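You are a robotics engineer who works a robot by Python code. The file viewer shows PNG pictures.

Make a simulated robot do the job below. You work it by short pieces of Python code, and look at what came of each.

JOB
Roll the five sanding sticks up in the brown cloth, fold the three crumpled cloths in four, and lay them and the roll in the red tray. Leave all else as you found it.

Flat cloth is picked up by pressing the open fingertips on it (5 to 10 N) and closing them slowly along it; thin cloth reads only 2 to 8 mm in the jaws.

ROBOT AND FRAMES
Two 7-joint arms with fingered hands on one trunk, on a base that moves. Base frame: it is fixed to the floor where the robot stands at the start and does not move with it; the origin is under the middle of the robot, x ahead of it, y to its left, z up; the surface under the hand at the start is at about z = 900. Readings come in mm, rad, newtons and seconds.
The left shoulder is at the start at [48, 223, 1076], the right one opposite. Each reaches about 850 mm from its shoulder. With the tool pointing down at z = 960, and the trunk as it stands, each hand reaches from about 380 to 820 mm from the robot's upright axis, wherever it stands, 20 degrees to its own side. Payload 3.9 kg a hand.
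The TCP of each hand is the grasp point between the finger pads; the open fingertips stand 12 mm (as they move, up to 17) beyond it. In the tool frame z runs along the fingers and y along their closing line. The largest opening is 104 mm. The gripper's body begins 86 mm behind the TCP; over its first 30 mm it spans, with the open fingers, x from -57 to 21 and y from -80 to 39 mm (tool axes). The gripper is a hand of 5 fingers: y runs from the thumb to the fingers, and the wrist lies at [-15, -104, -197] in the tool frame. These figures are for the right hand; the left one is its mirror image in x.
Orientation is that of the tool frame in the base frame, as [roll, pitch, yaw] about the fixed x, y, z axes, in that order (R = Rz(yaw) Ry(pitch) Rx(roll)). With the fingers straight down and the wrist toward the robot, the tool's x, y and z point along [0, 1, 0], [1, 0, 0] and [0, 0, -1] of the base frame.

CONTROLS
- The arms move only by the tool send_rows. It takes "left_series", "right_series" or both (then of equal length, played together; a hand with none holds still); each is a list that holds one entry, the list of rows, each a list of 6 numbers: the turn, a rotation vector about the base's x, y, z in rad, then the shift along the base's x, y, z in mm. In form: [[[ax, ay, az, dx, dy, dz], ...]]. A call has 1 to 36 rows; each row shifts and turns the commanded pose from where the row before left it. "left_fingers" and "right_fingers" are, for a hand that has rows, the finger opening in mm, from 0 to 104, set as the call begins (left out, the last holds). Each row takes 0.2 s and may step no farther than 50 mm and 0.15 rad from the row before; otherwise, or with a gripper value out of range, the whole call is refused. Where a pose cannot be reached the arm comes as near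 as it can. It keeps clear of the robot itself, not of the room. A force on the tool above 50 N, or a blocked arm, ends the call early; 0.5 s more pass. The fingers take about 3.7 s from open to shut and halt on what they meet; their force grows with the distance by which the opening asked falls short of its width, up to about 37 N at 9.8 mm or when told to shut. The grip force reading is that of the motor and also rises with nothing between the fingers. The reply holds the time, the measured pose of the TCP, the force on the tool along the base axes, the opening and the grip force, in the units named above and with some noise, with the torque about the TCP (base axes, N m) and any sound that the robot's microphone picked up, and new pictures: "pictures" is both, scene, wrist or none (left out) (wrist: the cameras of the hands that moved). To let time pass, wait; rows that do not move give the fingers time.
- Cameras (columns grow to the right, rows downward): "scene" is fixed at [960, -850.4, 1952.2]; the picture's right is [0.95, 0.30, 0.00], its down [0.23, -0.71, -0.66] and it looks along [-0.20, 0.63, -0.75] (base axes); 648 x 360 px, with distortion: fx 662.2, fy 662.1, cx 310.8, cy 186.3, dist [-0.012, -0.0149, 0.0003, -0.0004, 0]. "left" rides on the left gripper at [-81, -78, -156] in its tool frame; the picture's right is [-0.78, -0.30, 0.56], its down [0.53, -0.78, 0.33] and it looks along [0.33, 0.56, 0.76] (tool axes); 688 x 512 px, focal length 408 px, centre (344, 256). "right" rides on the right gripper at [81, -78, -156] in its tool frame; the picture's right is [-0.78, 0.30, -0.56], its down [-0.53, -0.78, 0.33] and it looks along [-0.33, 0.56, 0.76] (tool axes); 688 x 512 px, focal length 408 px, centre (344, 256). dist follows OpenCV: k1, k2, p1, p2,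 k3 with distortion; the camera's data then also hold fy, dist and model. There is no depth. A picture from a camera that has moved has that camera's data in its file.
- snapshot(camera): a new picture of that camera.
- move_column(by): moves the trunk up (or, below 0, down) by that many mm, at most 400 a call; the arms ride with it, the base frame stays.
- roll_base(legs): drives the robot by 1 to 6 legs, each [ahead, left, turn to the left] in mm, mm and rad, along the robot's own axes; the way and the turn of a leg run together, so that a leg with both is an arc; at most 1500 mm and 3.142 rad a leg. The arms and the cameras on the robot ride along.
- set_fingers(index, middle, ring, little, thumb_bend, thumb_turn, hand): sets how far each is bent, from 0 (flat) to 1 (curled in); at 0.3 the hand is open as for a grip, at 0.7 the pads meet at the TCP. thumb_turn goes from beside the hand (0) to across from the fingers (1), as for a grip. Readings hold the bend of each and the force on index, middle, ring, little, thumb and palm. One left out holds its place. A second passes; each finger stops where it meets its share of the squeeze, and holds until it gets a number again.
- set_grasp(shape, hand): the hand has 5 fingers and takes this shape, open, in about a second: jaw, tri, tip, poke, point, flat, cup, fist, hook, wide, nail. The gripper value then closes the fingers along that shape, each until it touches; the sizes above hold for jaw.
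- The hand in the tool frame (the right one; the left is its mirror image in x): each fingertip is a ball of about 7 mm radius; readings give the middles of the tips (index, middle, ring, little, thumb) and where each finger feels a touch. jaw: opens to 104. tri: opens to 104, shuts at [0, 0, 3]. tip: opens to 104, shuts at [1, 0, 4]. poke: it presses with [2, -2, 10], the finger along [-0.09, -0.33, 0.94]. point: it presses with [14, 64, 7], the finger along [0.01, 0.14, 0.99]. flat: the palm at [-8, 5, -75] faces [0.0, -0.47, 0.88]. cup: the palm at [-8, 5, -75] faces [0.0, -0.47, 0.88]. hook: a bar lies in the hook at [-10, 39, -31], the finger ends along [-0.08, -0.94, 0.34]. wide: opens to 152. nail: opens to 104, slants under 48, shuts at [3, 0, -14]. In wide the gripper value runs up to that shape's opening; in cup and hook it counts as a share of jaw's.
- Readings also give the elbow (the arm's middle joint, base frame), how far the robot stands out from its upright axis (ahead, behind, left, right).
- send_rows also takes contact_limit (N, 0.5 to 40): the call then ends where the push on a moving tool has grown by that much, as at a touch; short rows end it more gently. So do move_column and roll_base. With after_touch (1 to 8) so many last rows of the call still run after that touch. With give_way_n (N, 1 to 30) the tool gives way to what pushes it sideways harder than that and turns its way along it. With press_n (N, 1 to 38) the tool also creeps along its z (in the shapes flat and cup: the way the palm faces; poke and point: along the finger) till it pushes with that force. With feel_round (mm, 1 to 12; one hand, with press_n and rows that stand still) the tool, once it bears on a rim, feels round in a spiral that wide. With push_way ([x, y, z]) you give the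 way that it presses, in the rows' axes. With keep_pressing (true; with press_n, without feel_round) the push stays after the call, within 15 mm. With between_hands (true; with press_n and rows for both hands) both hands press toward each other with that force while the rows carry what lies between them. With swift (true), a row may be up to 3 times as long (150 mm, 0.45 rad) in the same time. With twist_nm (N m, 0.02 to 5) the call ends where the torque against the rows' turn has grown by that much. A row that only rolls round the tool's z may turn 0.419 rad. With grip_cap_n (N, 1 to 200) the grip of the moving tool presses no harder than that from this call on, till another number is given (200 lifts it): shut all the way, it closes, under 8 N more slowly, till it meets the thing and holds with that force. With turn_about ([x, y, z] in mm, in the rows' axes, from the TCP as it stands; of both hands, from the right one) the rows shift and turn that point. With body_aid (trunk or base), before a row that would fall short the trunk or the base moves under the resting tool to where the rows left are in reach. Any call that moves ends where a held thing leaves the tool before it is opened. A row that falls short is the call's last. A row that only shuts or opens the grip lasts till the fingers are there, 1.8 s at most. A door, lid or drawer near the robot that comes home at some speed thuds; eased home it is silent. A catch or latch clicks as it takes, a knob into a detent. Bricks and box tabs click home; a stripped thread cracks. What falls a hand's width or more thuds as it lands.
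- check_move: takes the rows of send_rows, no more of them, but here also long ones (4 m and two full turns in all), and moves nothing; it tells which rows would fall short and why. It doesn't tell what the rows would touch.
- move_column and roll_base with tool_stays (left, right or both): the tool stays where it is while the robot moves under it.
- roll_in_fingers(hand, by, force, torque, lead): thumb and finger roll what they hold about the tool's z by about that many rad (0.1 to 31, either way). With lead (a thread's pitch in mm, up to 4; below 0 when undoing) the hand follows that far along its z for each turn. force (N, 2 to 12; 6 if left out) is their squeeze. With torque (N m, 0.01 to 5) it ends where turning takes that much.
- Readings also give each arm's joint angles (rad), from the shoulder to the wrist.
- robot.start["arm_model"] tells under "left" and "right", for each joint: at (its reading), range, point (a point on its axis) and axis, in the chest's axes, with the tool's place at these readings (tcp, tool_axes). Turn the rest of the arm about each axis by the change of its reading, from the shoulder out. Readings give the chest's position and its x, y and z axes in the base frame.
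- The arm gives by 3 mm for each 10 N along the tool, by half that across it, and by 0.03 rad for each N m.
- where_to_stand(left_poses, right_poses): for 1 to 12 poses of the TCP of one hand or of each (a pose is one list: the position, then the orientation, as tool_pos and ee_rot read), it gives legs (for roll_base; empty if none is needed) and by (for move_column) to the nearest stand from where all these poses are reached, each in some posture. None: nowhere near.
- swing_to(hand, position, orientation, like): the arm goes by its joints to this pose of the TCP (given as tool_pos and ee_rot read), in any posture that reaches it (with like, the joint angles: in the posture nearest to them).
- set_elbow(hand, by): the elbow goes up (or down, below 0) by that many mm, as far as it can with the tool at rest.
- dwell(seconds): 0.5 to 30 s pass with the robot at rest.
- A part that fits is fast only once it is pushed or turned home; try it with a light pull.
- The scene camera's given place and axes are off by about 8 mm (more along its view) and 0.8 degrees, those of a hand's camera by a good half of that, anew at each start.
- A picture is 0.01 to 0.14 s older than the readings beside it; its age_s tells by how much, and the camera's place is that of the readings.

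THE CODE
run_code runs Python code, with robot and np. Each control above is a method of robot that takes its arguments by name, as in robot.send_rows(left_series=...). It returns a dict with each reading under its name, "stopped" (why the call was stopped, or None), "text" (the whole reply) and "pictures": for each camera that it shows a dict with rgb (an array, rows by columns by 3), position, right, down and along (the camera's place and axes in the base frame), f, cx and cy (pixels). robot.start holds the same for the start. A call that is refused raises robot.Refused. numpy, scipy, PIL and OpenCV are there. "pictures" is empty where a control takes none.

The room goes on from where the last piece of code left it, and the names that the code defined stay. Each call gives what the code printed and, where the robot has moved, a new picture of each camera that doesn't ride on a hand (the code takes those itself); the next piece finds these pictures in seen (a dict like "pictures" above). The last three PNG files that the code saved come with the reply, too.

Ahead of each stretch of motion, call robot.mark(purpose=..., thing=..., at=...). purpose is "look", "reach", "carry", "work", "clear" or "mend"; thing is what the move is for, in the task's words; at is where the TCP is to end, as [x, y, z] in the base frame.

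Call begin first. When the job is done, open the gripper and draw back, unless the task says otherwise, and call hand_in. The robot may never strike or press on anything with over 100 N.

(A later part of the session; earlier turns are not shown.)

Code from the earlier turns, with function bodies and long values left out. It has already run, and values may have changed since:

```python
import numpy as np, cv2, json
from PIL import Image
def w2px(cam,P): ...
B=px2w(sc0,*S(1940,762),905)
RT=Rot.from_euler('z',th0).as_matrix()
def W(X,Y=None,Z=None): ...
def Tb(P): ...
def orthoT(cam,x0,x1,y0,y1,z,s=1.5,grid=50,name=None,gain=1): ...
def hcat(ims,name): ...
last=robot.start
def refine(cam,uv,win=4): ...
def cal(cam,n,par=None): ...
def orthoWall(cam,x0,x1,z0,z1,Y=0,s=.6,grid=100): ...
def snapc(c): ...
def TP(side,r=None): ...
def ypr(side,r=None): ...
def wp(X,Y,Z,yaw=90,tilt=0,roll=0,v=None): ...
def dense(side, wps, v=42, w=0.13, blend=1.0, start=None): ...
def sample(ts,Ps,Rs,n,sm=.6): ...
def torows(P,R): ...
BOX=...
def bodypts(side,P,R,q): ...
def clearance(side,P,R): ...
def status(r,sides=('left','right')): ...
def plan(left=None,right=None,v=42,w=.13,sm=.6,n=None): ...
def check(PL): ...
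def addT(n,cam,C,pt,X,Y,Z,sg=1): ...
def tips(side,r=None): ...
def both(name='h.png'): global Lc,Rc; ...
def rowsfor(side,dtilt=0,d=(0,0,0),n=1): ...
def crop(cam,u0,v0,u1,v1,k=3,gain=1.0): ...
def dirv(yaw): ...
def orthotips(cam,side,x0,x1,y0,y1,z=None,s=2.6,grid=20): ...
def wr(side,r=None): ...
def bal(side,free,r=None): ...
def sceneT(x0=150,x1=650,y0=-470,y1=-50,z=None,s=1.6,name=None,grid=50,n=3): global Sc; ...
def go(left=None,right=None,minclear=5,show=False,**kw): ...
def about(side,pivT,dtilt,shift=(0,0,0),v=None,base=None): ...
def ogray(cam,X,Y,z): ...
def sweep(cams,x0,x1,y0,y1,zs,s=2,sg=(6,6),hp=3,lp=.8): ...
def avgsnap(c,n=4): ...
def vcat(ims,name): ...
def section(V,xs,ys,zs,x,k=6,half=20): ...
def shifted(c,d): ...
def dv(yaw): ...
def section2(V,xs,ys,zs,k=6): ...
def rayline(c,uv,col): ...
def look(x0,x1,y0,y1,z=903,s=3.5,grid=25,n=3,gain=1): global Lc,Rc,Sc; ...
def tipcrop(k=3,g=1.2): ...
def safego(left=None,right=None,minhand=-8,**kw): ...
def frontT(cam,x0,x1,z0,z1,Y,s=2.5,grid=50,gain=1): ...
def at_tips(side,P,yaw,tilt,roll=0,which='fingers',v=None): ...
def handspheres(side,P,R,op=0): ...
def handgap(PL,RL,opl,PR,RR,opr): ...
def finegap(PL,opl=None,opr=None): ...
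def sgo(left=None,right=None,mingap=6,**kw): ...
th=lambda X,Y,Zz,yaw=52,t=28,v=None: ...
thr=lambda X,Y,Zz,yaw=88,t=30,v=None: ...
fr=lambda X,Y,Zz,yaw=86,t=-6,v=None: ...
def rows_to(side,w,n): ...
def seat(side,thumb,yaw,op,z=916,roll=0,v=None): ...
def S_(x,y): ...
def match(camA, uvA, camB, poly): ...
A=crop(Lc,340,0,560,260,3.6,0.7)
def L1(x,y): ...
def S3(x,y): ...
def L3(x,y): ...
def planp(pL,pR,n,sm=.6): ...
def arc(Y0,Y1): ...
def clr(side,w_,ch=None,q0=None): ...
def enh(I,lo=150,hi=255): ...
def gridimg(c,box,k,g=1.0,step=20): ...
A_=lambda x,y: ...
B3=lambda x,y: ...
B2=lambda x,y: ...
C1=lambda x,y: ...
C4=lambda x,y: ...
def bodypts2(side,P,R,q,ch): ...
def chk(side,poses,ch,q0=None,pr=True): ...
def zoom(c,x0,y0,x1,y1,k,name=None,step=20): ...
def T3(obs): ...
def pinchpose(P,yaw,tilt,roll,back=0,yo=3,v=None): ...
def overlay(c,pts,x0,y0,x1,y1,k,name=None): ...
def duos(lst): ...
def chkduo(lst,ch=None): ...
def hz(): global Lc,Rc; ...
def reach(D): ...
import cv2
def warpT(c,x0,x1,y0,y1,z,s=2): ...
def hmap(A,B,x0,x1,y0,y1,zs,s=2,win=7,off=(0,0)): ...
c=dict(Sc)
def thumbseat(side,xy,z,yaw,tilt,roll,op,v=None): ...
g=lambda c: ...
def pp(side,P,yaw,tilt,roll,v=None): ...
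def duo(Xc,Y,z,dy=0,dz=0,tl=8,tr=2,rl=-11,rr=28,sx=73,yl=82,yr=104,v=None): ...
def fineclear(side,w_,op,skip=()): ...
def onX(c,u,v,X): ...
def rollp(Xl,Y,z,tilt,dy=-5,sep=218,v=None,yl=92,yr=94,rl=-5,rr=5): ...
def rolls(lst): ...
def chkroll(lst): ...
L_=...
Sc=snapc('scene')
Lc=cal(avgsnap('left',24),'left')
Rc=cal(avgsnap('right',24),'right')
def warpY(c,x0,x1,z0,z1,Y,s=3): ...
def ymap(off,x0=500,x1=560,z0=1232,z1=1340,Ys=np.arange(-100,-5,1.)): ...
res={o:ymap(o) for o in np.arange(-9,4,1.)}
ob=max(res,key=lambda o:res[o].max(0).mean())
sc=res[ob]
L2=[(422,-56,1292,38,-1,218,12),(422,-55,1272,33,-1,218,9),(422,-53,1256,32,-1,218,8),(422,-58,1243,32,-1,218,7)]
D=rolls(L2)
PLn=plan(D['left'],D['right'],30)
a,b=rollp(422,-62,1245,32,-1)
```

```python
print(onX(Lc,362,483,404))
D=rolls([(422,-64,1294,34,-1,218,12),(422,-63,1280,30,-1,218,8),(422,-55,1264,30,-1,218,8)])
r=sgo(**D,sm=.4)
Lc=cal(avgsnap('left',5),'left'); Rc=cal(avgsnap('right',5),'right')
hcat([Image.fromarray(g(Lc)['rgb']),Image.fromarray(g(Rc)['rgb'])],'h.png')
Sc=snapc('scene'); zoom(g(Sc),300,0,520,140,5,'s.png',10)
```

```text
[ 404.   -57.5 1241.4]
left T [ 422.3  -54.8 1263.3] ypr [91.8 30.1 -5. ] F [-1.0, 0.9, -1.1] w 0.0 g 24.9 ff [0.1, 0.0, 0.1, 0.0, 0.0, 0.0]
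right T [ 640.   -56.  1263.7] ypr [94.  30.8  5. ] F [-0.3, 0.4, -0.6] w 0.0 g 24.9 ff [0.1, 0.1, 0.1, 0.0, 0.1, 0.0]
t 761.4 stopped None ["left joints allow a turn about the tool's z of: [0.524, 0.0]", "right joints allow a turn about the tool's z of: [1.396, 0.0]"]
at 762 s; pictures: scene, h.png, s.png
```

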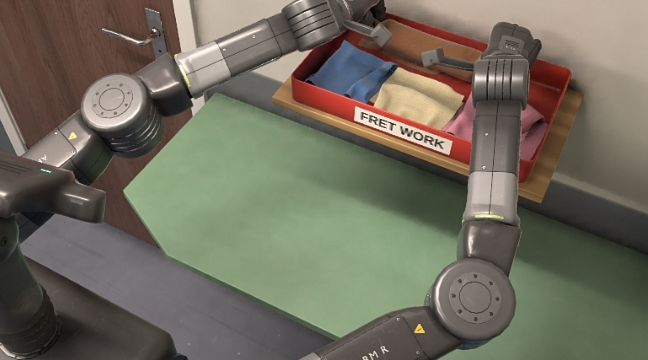

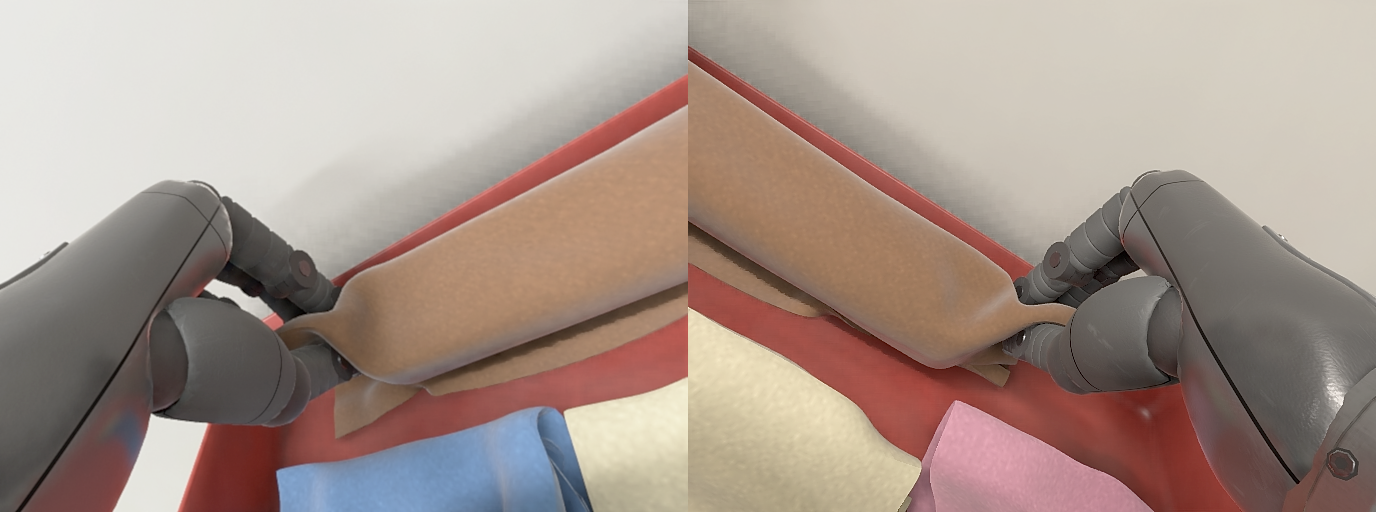

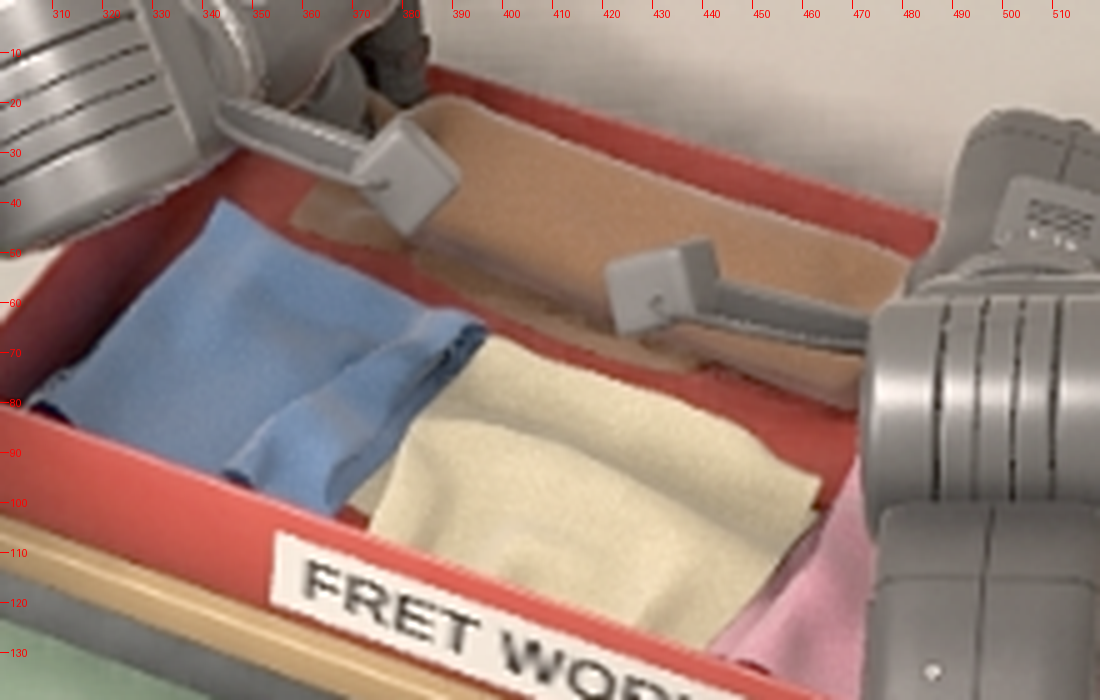

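```python
D=rolls([(422,-54,1253,31,-1,218,7),(422,-58,1242,32,-1,218,6)])
r=sgo(**D,sm=.4,hold=2)
both()
```

```text
left T [ 421.3  -59.4 1242.8] ypr [91.8 31.9 -4.8] F [0.1, 1.3, 1.7] w 0.0 g 25.0 ff [0.0, 0.1, 0.0, 0.0, 0.0, 0.0]
right T [ 640.1  -59.2 1242.4] ypr [93.7 33.2  5.4] F [-1.3, 0.7, 1.6] w 0.0 g 25.3 ff [0.0, 0.0, 0.0, 0.0, 0.1, 0.0]
t 763.7 stopped None ["left joints allow a turn about the tool's z of: [0.524, -0.349]", "right joints allow a turn about the tool's z of: [1.571, 0.0]"]
at 764 s; pictures: scene, h.png
```

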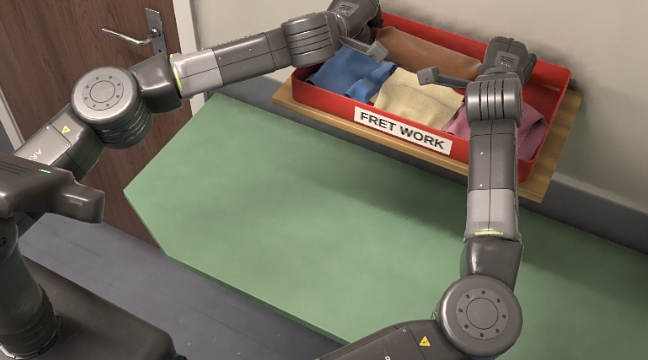

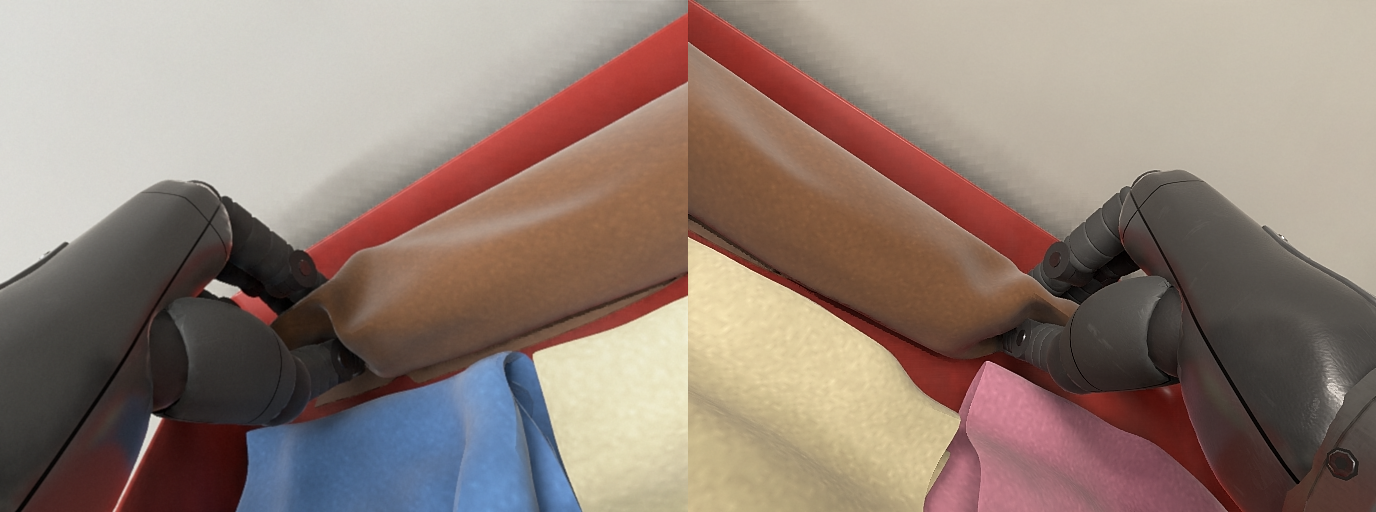

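```python
import inspect
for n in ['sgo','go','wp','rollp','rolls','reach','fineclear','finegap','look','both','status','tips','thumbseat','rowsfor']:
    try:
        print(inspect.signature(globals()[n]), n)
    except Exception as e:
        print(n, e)
status()
print(tips('left')); print(tips('right'))
from PIL import Image
a=robot.snapshot(camera='left'); b=robot.snapshot(camera='right'); c=robot.snapshot(camera='scene')
A=a['pictures']['left']; B=b['pictures']['right']; C=c['pictures']['scene']
Image.fromarray(np.hstack([A['rgb'],B['rgb']])).save('hands.png')
Image.fromarray(C['rgb']).resize((1296,720),Image.LANCZOS).save('scene.png')
```

```text
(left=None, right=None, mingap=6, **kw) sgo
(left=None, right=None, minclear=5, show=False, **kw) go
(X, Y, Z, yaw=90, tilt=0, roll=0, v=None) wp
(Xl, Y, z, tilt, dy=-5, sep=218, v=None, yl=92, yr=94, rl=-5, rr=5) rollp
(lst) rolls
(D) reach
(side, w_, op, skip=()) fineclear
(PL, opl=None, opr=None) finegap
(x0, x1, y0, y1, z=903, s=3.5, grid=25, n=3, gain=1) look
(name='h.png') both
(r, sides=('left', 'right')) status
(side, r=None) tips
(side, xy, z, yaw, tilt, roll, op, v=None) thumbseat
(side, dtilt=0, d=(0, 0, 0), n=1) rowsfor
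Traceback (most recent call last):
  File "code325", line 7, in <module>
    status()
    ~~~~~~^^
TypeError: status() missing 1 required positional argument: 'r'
at 764 s; pictures: none, as the robot has not moved
```

```python
from PIL import Image
a=robot.snapshot(camera='left'); b=robot.snapshot(camera='right'); c=robot.snapshot(camera='scene')
print(a['text'][:3000])
A=a['pictures']['left']; B=b['pictures']['right']; C=c['pictures']['scene']
Image.fromarray(np.hstack([A['rgb'],B['rgb']])).save('hands.png')
Image.fromarray(C['rgb']).resize((1296,720),Image.LANCZOS).save('scene.png')
print(tips('left')); print(tips('right'))
```

```text
taken
[[ 785.25557871  114.49331497 1241.51061761]
 [ 768.64569487  115.95123124 1239.0254136 ]
 [ 740.02666778   80.20109931 1294.40437491]
 [ 726.79293849   78.15611181 1297.57082956]
 [ 777.58587383  105.04689797 1234.58596361]]
[[ 980.15718903   76.37042028 1241.47697694]
 [ 999.62062333   68.65677076 1237.79399766]
 [1016.07510551   28.98059526 1293.91129547]
 [1028.27135554   24.51664847 1294.53150861]
 [ 988.60128121   66.57163039 1235.19278854]]
at 764 s; pictures: hands.png, scene.png
```

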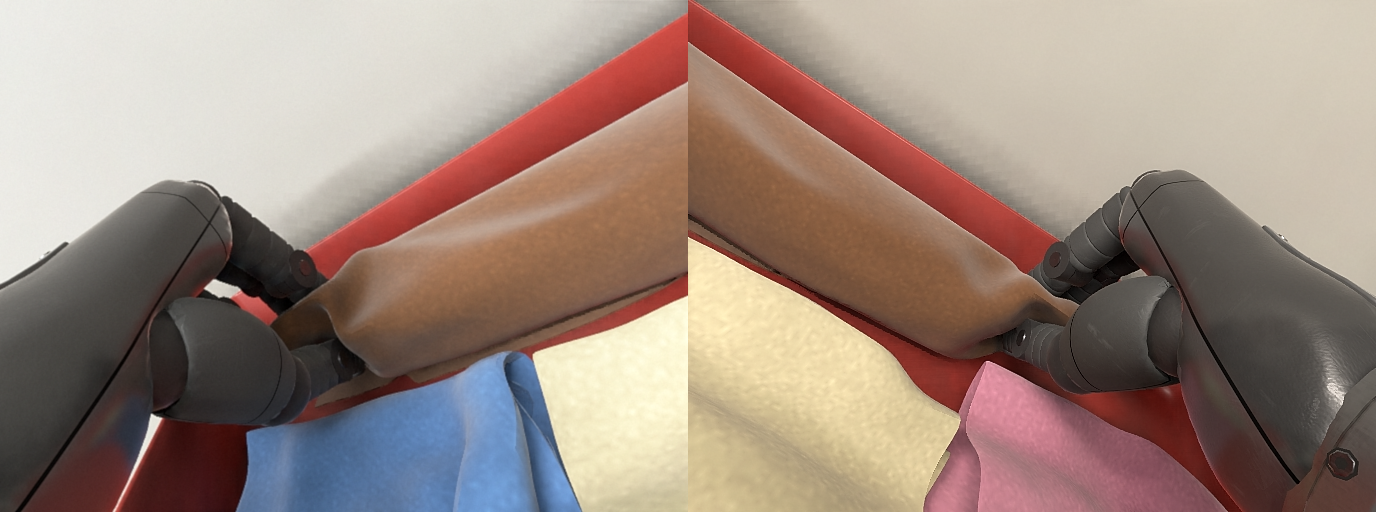

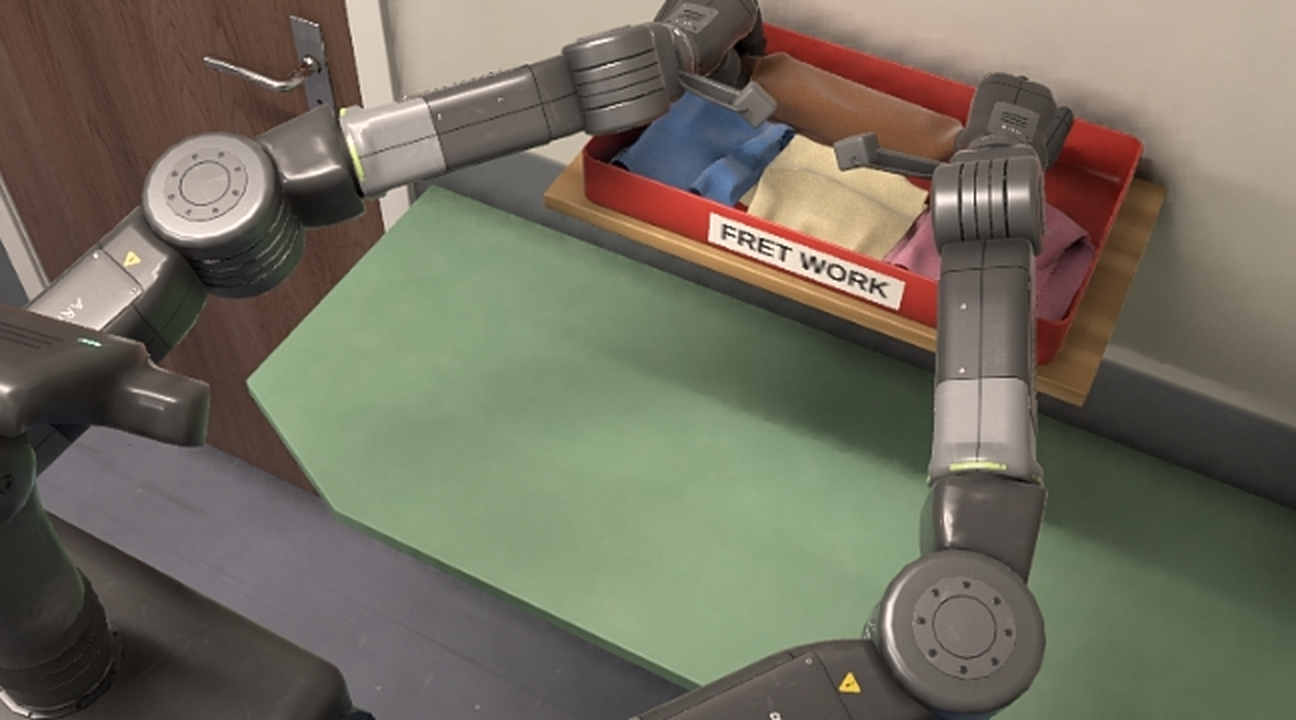

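```python
for s in ('left','right'):
    print(s, [Tb(p).round(0) for p in tips(s)], last[s+'_width'], last[s+'_contact_force'])
for op in (20,30,36):
    for (Y,z) in ((-59,1243),(-62,1247),(-64,1250),(-66,1262),(-72,1285)):
        l,r_=rollp(421,Y,z,32,0,219)
        print(op,Y,z,fineclear('left',l,op),fineclear('right',r_,op))
print(BOX)
```

```text
left [array([ 431.,  -55., 1242.]), array([ 414.,  -57., 1239.]), array([ 393.,  -97., 1294.]), array([ 380., -102., 1298.]), array([ 425.,  -66., 1235.])] 0.0 [0.1, 1.3, 1.7]
right [array([ 629.,  -56., 1241.]), array([ 650.,  -60., 1238.]), array([ 673.,  -96., 1294.]), array([ 686.,  -98., 1295.]), array([ 639.,  -64., 1235.])] 0.0 [-1.3, 0.7, 1.6]
20 -59 1243 [(7, 5, 'trayB'), (10, 4, 'trayB'), (11, 8, 'trayL')] [(8, 5, 'trayB'), (10, 4, 'trayB'), (14, 1, 'shelf')]
20 -62 1247 [(11, 5, 'trayB'), (13, 4, 'trayB'), (15, 8, 'trayL')] [(11, 5, 'trayB'), (13, 4, 'trayB'), (18, 1, 'shelf')]
20 -64 1250 [(13, 5, 'trayB'), (15, 4, 'trayB'), (18, 8, 'trayL')] [(13, 5, 'trayB'), (15, 4, 'trayB'), (21, 1, 'shelf')]
20 -66 1262 [(17, 4, 'trayB'), (19, 5, 'trayB'), (29, 8, 'trayL')] [(17, 4, 'trayB'), (19, 5, 'trayB'), (33, 1, 'shelf')]
20 -72 1285 [(27, 4, 'trayB'), (38, 5, 'trayB'), (38, 5, 'wall')] [(27, 4, 'trayB'), (39, 5, 'trayB'), (39, 5, 'wall')]
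30 -59 1243 [(4, 5, 'trayB'), (6, 4, 'trayB'), (11, 8, 'trayL')] [(4, 5, 'trayB'), (6, 4, 'trayB'), (12, 1, 'shelf')]
30 -62 1247 [(7, 5, 'trayB'), (9, 4, 'trayB'), (15, 8, 'trayL')] [(8, 5, 'trayB'), (9, 4, 'trayB'), (16, 1, 'shelf')]
30 -64 1250 [(10, 5, 'trayB'), (11, 4, 'trayB'), (18, 8, 'trayL')] [(11, 4, 'trayB'), (11, 5, 'trayB'), (19, 1, 'shelf')]
30 -66 1262 [(13, 4, 'trayB'), (17, 5, 'trayB'), (29, 5, 'wall')] [(13, 4, 'trayB'), (18, 5, 'trayB'), (29, 5, 'wall')]
30 -72 1285 [(25, 4, 'trayB'), (35, 5, 'wall'), (37, 4, 'wall')] [(25, 4, 'trayB'), (35, 5, 'wall'), (37, 4, 'wall')]
36 -59 1243 [(2, 5, 'trayB'), (3, 4, 'trayB'), (11, 1, 'shelf')] [(3, 4, 'trayB'), (3, 5, 'trayB'), (10, 1, 'shelf')]
36 -62 1247 [(6, 4, 'trayB'), (6, 5, 'trayB'), (15, 1, 'shelf')] [(6, 4, 'trayB'), (6, 5, 'trayB'), (14, 1, 'shelf')]
36 -64 1250 [(8, 4, 'trayB'), (9, 5, 'trayB'), (18, 1, 'shelf')] [(8, 4, 'trayB'), (9, 5, 'trayB'), (17, 1, 'shelf')]
36 -66 1262 [(10, 4, 'trayB'), (16, 5, 'trayB'), (27, 5, 'wall')] [(10, 4, 'trayB'), (17, 5, 'trayB'), (27, 5, 'wall')]
36 -72 1285 [(23, 4, 'trayB'), (33, 5, 'wall'), (34, 4, 'wall')] [(24, 4, 'trayB'), (33, 5, 'wall'), (34, 4, 'wall')]
{'shelf': ([328, -262, 1198], [796, 0, 1218]), 'trayF': ([360, -259, 1216], [766, -248, 1270]), 'wall': ([-2000, -2, 0], [2000, 100, 2500]), 'table': ([10, -450, 870], [1150, 0, 900.7]), 'cab': ([680, -1400, 0], [1200, -460, 904]), 'can': ([770, -970, 890], [900, -840, 1030]), 'wallbox': ([968, -1500, 1075], [1200, -572, 1900]), 'side': ([1125, -2000, 0], [1400, 0, 2500]), 'scale': ([750, -740, 900], [930, -540, 926]), 'trayL': ([359, -259, 1216], [369, -10, 1270]), 'trayR': ([757, -259, 1216], [767, -10, 1270]), 'trayB': ([360, -20, 1216], [766, -10, 1270])}
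at 764 s; pictures: none, as the robot has not moved
```

```python
robot.mark(purpose='clear',thing='the roll of sanding sticks',at=W(421,-85,1305).tolist())
D=rolls([(421,-61.5,1247,32,0,219)])
r=sgo(**D,lf=34,rf=34,n=4,hold=3,minclear=-30)
both()
```

```text
left T [ 420.4  -61.2 1248.9] ypr [92.  32.5 -5. ] F [-1.1, 1.9, 5.0] w 32.5 g 0.0 ff [0.0, 0.0, 0.0, 0.0, 1.1, 0.0]
right T [ 640.2  -62.6 1249.2] ypr [94.  33.   4.7] F [0.2, 1.2, 4.4] w 34.9 g 0.0 ff [0.0, 0.0, 0.1, 0.0, 0.1, 0.0]
t 765.6 stopped None ["left joints allow a turn about the tool's z of: [0.524, -0.349]", "right joints allow a turn about the tool's z of: [1.571, 0.0]"]
at 766 s; pictures: scene, h.png
```

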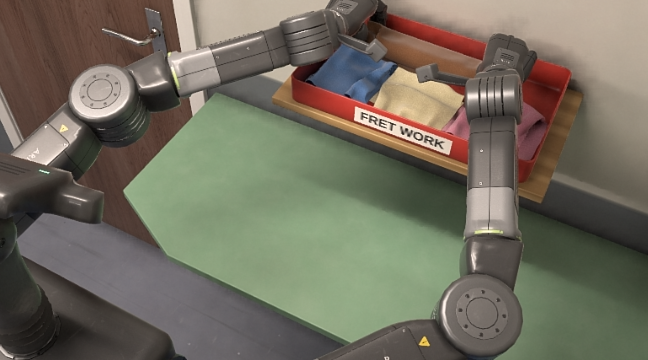

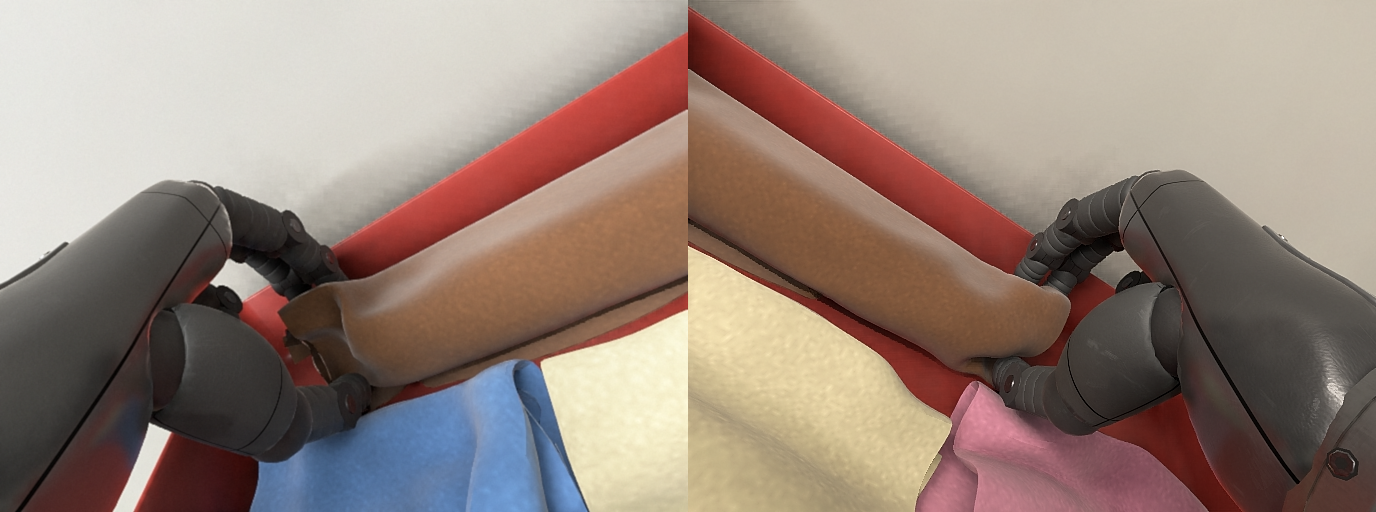

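```python
D=rolls([(420,-68,1256,32,0,221),(418,-78,1272,32,0,225),(418,-95,1305,32,0,225)])
print(reach(D))
r=sgo(**D,lf=44,rf=44,v=14,minclear=-30)
both()
```

```text
every row is in reach
left T [ 418.8  -94.8 1302.1] ypr [92.1 31.8 -5. ] F [-1.1, 1.0, -0.9] w 44.9 g 0.0 ff [0.0, 0.0, 0.0, 0.0, 0.0, 0.0]
right T [ 642.8  -94.  1302.4] ypr [94.5 33.   4.8] F [0.3, 0.0, -0.6] w 44.5 g 0.0 ff [0.1, 0.0, 0.0, 0.0, 0.1, 0.0]
t 767.7 stopped None ["left joints allow a turn about the tool's z of: [0.524, -0.349]", "right joints allow a turn about the tool's z of: [1.745, 0.0]"]
at 768 s; pictures: scene, h.png
```

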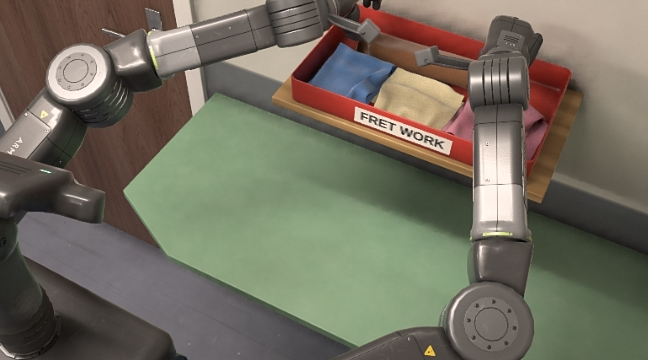

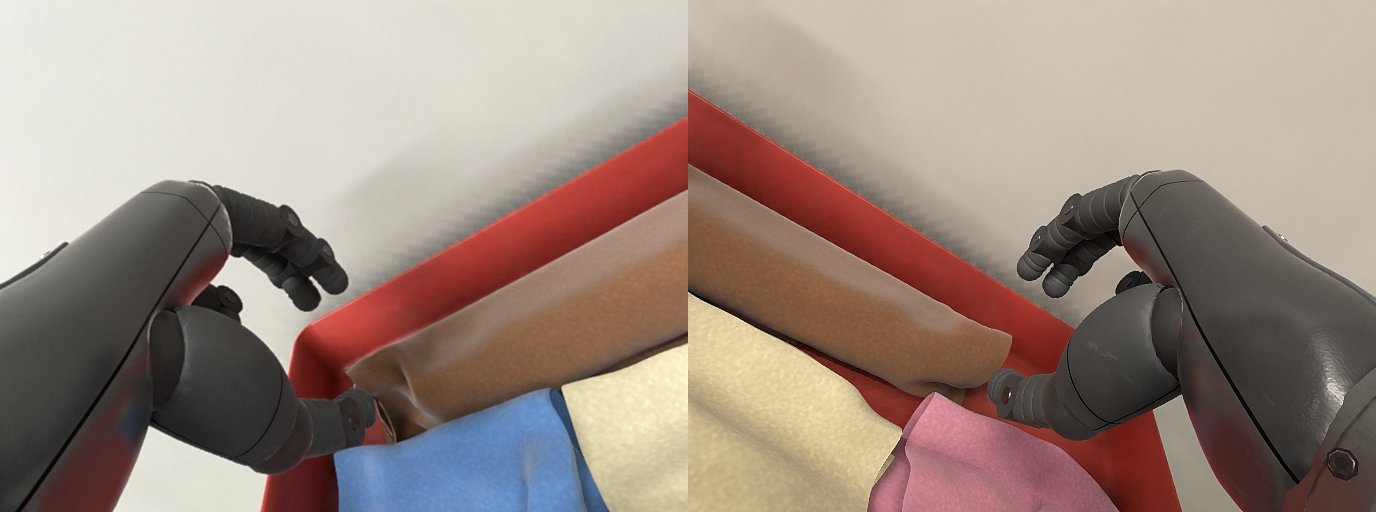

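```python
Sc=avgsnap('scene',6)
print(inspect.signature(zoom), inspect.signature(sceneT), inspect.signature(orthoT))
zoom(Sc,280,0,590,200,5,'s.png')
Lc=cal(avgsnap('left',4),'left'); Rc=cal(avgsnap('right',4),'right')
zoom(Lc,260,200,688,512,3,'l.png')
zoom(Rc,0,200,480,512,3,'r.png')
```

```text
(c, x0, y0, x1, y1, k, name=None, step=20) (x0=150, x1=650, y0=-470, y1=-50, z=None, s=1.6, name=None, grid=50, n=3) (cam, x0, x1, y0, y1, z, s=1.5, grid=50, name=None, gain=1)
at 768 s; pictures: s.png, l.png, r.png
```

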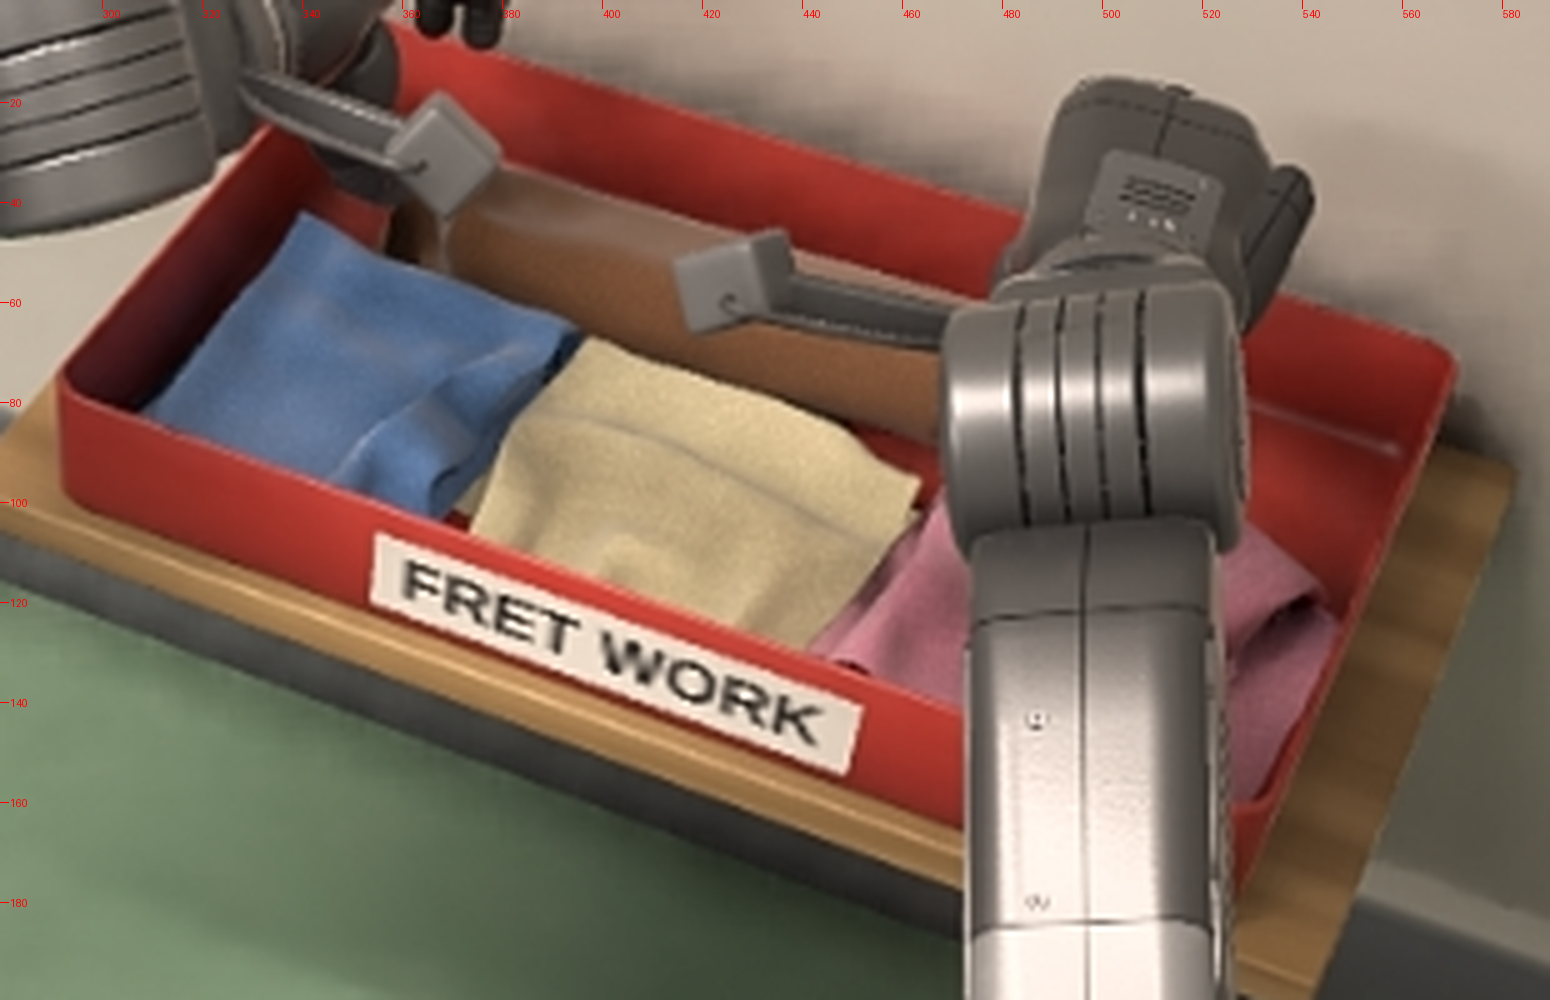

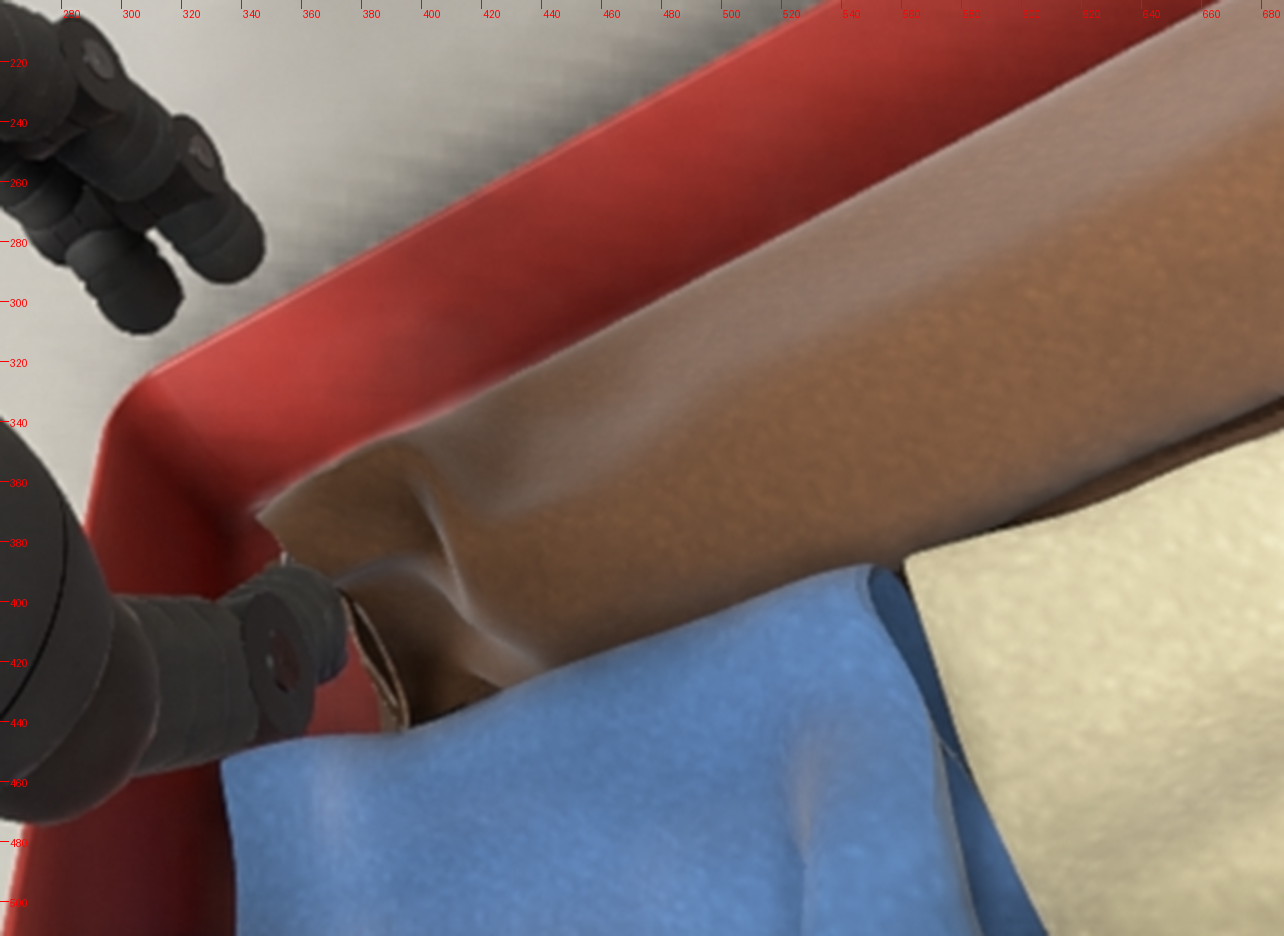

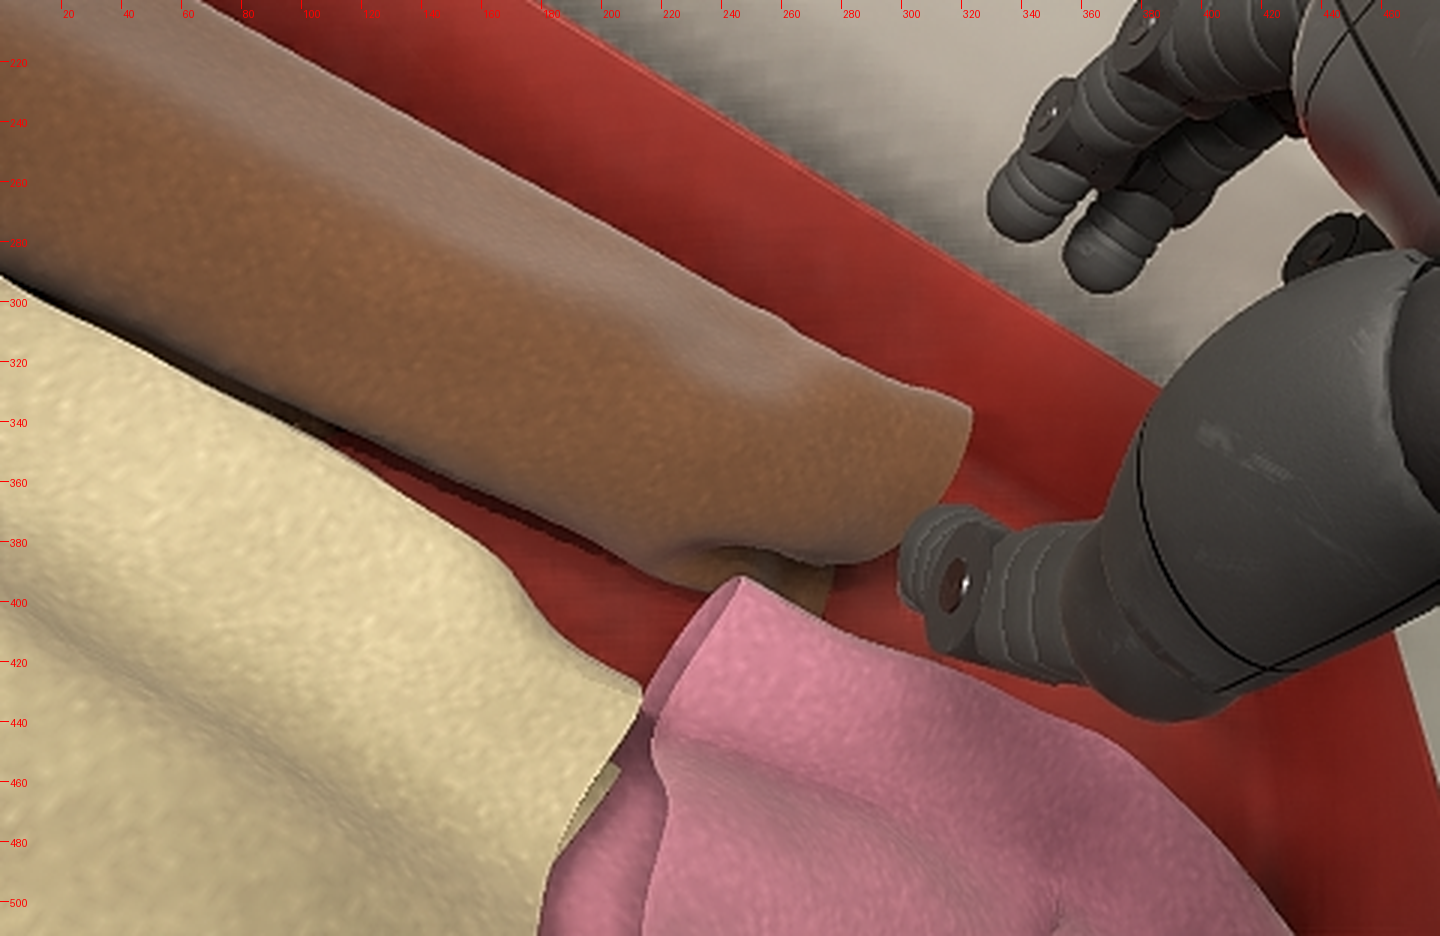

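```python
q0=np.array(last['left_joint angles'])
res=[]
for (X,Y) in ((640,-165),(645,-190),(650,-200)):
  for yaw in (35,45,55,65):
    for tilt in (20,28,35):
      for roll in (0,-15):
        w_=wp(X,Y,1240,yaw,tilt,roll)
        D=dict(left=[wp(560,-180,1300,yaw,tilt,roll),wp(X,Y,1275,yaw,tilt,roll),w_])
        t=reach(D)
        res.append((X,Y,yaw,tilt,roll,t[:90],fineclear('left',w_,0)[0]))
for x in res: print(x)
```

```text
at its end (1 is at the shoul', (21, 1, 'shelf'))
(640, -165, 45, 28, 0, 'left hand would fall short: row 8, 9 (row 8: joint 7 at its end (1 is at the shoulder); sh', (13, 3, 'trayF'))
(640, -165, 45, 28, -15, 'left hand would fall short: row 9, 10, 11 (row 9: joint 7 at its end (1 is at the shoulder', (18, 1, 'shelf'))
(640, -165, 45, 35, 0, 'left hand would fall short: row 10 (row 10: joint 2 at its end (1 is at the shoulder); sho', (7, 3, 'trayF'))
(640, -165, 45, 35, -15, 'left hand would fall short: row 9, 10, 11 (row 9: joint 7 at its end (1 is at the shoulder', (15, 1, 'shelf'))
(640, -165, 55, 20, 0, "left hand would fall short: row 6, 7, 8 (row 6: the arm would meet the robot's body; short", (15, 3, 'trayF'))
(640, -165, 55, 20, -15, 'left hand would fall short: row 8, 9 (row 8: joint 2, 7 at its end (1 is at the shoulder);', (21, 1, 'shelf'))
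(640, -165, 55, 28, 0, "left hand would fall short: row 7, 8 (row 7: the arm would meet the robot's body; short by", (6, 3, 'trayF'))
(640, -165, 55, 28, -15, "left hand would fall short: row 9 (row 9: the arm would meet the robot's body; short by 30", (16, 3, 'trayF'))
(640, -165, 55, 35, 0, 'left hand would fall short: row 8, 9 (row 8: joint 2 at its end (1 is at the shoulder); sh', (-1, 3, 'trayF'))
(640, -165, 55, 35, -15, 'every row is in reach', (10, 3, 'trayF'))
(640, -165, 65, 20, 0, "left hand would fall short: row 5, 6, 7 (row 5: the arm would meet the robot's body; short", (11, 3, 'trayF'))
(640, -165, 65, 20, -15, 'left hand would fall short: row 7, 8 (row 7: joint 2 at its end (1 is at the shoulder); sh', (16, 3, 'trayF'))
(640, -165, 65, 28, 0, "left hand would fall short: row 6, 7, 8 (row 6: the arm would meet the robot's body; short", (0, 3, 'trayF'))
(640, -165, 65, 28, -15, "left hand would fall short: row 8 (row 8: the arm would meet the robot's body; short by 26", (7, 3, 'trayF'))
(640, -165, 65, 35, 0, "left hand would fall short: row 7, 8 (row 7: the arm would meet the robot's body; short by", (-8, 3, 'trayF'))
(640, -165, 65, 35, -15, 'every row is in reach', (1, 3, 'trayF'))
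(645, -190, 35, 20, 0, 'left hand would fall short: row 8, 9, 10 (row 8: joint 7 at its end (1 is at the shoulder)', (9, 3, 'trayF'))
(645, -190, 35, 20, -15, 'left hand would fall short: row 8, 9, 10, 11 (row 8: joint 7 at its end (1 is at the shoul', (20, 3, 'trayF'))
(645, -190, 35, 28, 0, 'left hand would fall short: row 8, 9, 10 (row 8: joint 7 at its end (1 is at the shoulder)', (-1, 3, 'trayF'))
(645, -190, 35, 28, -15, 'left hand would fall short: row 8, 9, 10, 11 (row 8: joint 7 at its end (1 is at the shoul', (13, 3, 'trayF'))
(645, -190, 35, 35, 0, 'left hand would fall short: row 9, 10 (row 9: joint 7 at its end (1 is at the shoulder); s', (-7, 3, 'trayF'))
(645, -190, 35, 35, -15, 'left hand would fall short: row 8, 9, 10, 11 (row 8: joint 7 at its end (1 is at the shoul', (8, 3, 'trayF'))
(645, -190, 45, 20, 0, 'left hand would fall short: row 8, 9, 10 (row 8: joint 7 at its end (1 is at the shoulder)', (3, 3, 'trayF'))
(645, -190, 45, 20, -15, 'left hand would fall short: row 8, 9, 10 (row 8: joint 7 at its end (1 is at the shoulder)', (11, 3, 'trayF'))
(645, -190, 45, 28, 0, "left hand would fall short: row 10 (row 10: the arm would meet the robot's body; short by ", (-7, 3, 'trayF'))
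(645, -190, 45, 28, -15, 'left hand would fall short: row 9, 10 (row 9: joint 7 at its end (1 is at the shoulder); s', (2, 3, 'trayF'))
(645, -190, 45, 35, 0, 'every row is in reach', (-16, 3, 'trayF'))
(645, -190, 45, 35, -15, 'left hand would fall short: row 9, 10 (row 9: joint 7 at its end (1 is at the shoulder); s', (-4, 3, 'trayF'))
(645, -190, 55, 20, 0, "left hand would fall short: row 7, 8, 9 (row 7: the arm would meet the robot's body; short", (0, 3, 'trayF'))
(645, -190, 55, 20, -15, "left hand would fall short: row 8, 9 (row 8: the arm would meet the robot's body; short by", (3, 3, 'trayF'))
(645, -190, 55, 28, 0, "left hand would fall short: row 8 (row 8: the arm would meet the robot's body; short by 32", (-10, 3, 'trayF'))
(645, -190, 55, 28, -15, "left hand would fall short: row 9 (row 9: the arm would meet the robot's body; short by 8.", (-7, 3, 'trayF'))
(645, -190, 55, 35, 0, 'every row is in reach', (-19, 3, 'trayF'))
(645, -190, 55, 35, -15, 'every row is in reach', (-14, 3, 'trayF'))
(645, -190, 65, 20, 0, "left hand would fall short: row 5, 6, 7 (row 5: the arm would meet the robot's body; short", (-1, 3, 'trayF'))
(645, -190, 65, 20, -15, "left hand would fall short: row 7, 8 (row 7: the arm would meet the robot's body; short by", (-1, 3, 'trayF'))
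(645, -190, 65, 28, 0, 'left hand would fall short: row 6, 7 (row 6: joint 2 at its end (1 is at the shoulder); sh', (-10, 3, 'trayF'))
(645, -190, 65, 28, -15, 'left hand would fall short: row 8 (row 8: joint 2 at its end (1 is at the shoulder); short', (-12, 3, 'trayF'))
(645, -190, 65, 35, 0, 'left hand would fall short: row 7, 9 (row 7: joint 2 at its end (1 is at the shoulder); sh', (-19, 3, 'trayF'))
(645, -190, 65, 35, -15, 'every row is in reach', (-22, 3, 'trayF'))
(650, -200, 35, 20, 0, 'left hand would fall short: row 7, 8, 9, 10 (row 7: joint 7 at its end (1 is at the should', (3, 3, 'trayF'))
(650, -200, 35, 20, -15, 'left hand would fall short: row 7, 8, 9, 10 (row 7: joint 7 at its end (1 is at the should', (11, 3, 'trayF'))
(650, -200, 35, 28, 0, 'left hand would fall short: row 8, 9 (row 8: joint 7 at its end (1 is at the shoulder); sh', (-7, 3, 'trayF'))
(650, -200, 35, 28, -15, 'left hand would fall short: row 8, 9, 10 (row 8: joint 7 at its end (1 is at the shoulder)', (3, 3, 'trayF'))
(650, -200, 35, 35, 0, 'left hand would fall short: row 9 (row 9: joint 7 at its end (1 is at the shoulder); short', (-16, 3, 'trayF'))
(650, -200, 35, 35, -15, 'left hand would fall short: row 8, 9, 10 (row 8: joint 7 at its end (1 is at the shoulder)', (-1, 3, 'trayF'))
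(650, -200, 45, 20, 0, 'left hand would fall short: row 8, 9, 10 (row 8: joint 7 at its end (1 is at the shoulder)', (0, 3, 'trayF'))
(650, -200, 45, 20, -15, 'left hand would fall short: row 8, 9, 11 (row 8: joint 7 at its end (1 is at the shoulder)', (3, 3, 'trayF'))
(650, -200, 45, 28, 0, "left hand would fall short: row 10 (row 10: the arm would meet the robot's body; short by ", (-10, 3, 'trayF'))
(650, -200, 45, 28, -15, 'left hand would fall short: row 9 (row 9: joint 7 at its end (1 is at the shoulder); short', (-7, 3, 'trayF'))
(650, -200, 45, 35, 0, 'every row is in reach', (-19, 3, 'trayF'))
(650, -200, 45, 35, -15, 'left hand would fall short: row 9 (row 9: joint 7 at its end (1 is at the shoulder); short', (-13, 3, 'trayF'))
(650, -200, 55, 20, 0, "left hand would fall short: row 7, 8, 9 (row 7: the arm would meet the robot's body; short", (-4, 2, 'trayF'))
(650, -200, 55, 20, -15, "left hand would fall short: row 8, 9, 10 (row 8: the arm would meet the robot's body; shor", (-2, 3, 'trayF'))
(650, -200, 55, 28, 0, "left hand would fall short: row 8 (row 8: the arm would meet the robot's body; short by 29", (-10, 3, 'trayF'))
(650, -200, 55, 28, -15, 'every row is in reach', (-12, 3, 'trayF'))
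(650, -200, 55, 35, 0, 'every row is in reach', (-19, 3, 'trayF'))
(650, -200, 55, 35, -15, 'every row is in reach', (-22, 3, 'trayF'))
(650, -200, 65, 20, 0, "left hand would fall short: row 6, 7, 8 (row 6: the arm would meet the robot's body; short", (-9, 2, 'trayF'))
(650, -200, 65, 20, -15, "left hand would fall short: row 7, 8 (row 7: the arm would meet the robot's body; short by", (-4, 2, 'trayF'))
(650, -200, 65, 28, 0, "left hand would fall short: row 7, 8 (row 7: the arm would meet the robot's body; short by", (-12, 2, 'trayF'))
(650, -200, 65, 28, -15, "left hand would fall short: row 8 (row 8: the arm would meet the robot's body; short by 4.", (-13, 3, 'trayF'))
(650, -200, 65, 35, 0, "left hand would fall short: row 8 (row 8: the arm would meet the robot's body; short by 27", (-14, 3, 'trayF'))
(650, -200, 65, 35, -15, 'every row is in reach', (-22, 3, 'trayF'))
at 768 s; pictures: scene
```

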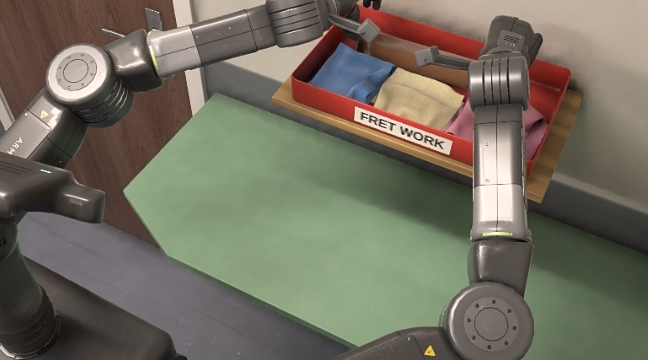

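```python
D=dict(left=[wp(470,-160,1312,78,32,-10),wp(545,-200,1305,60,32,-15)],right=[wp(675,-150,1308,97,24,2),wp(712,-200,1305,100,14,0)])
print(reach(D)); PL=plan(D['left'],D['right']); print(finegap(PL,44,44))
print(go(**D,dry=True))
```

```text
every row is in reach
(53.1, (np.int64(14), np.int64(14)), 0)
left rows 8 near {} ikerr 0.0 q [ 1.91 -0.01 -1.42  1.08 -1.93  0.73 -2.32]
right rows 8 near {} ikerr 1.0 q [ 2.07  0.95 -1.49  1.24 -1.58  1.23 -2.99]
hands apart (34, 'cam', 'cam', 0)
every row is in reach
left fingertips at the last pose, as now bent (base frame): [[895.0, -35.0, 1319.0], [883.0, -22.0, 1315.0], [822.0, -46.0, 1341.0], [810.0, -40.0, 1344.0], [855.0, -68.0, 1286.0]]
right fingertips at the last pose, as now bent (base frame): [[1026.0, -51.0, 1308.0], [1044.0, -52.0, 1308.0], [1060.0, -101.0, 1357.0], [1072.0, -104.0, 1363.0], [1034.0, -109.0, 1295.0]]
None
at 768 s; pictures: scene
```

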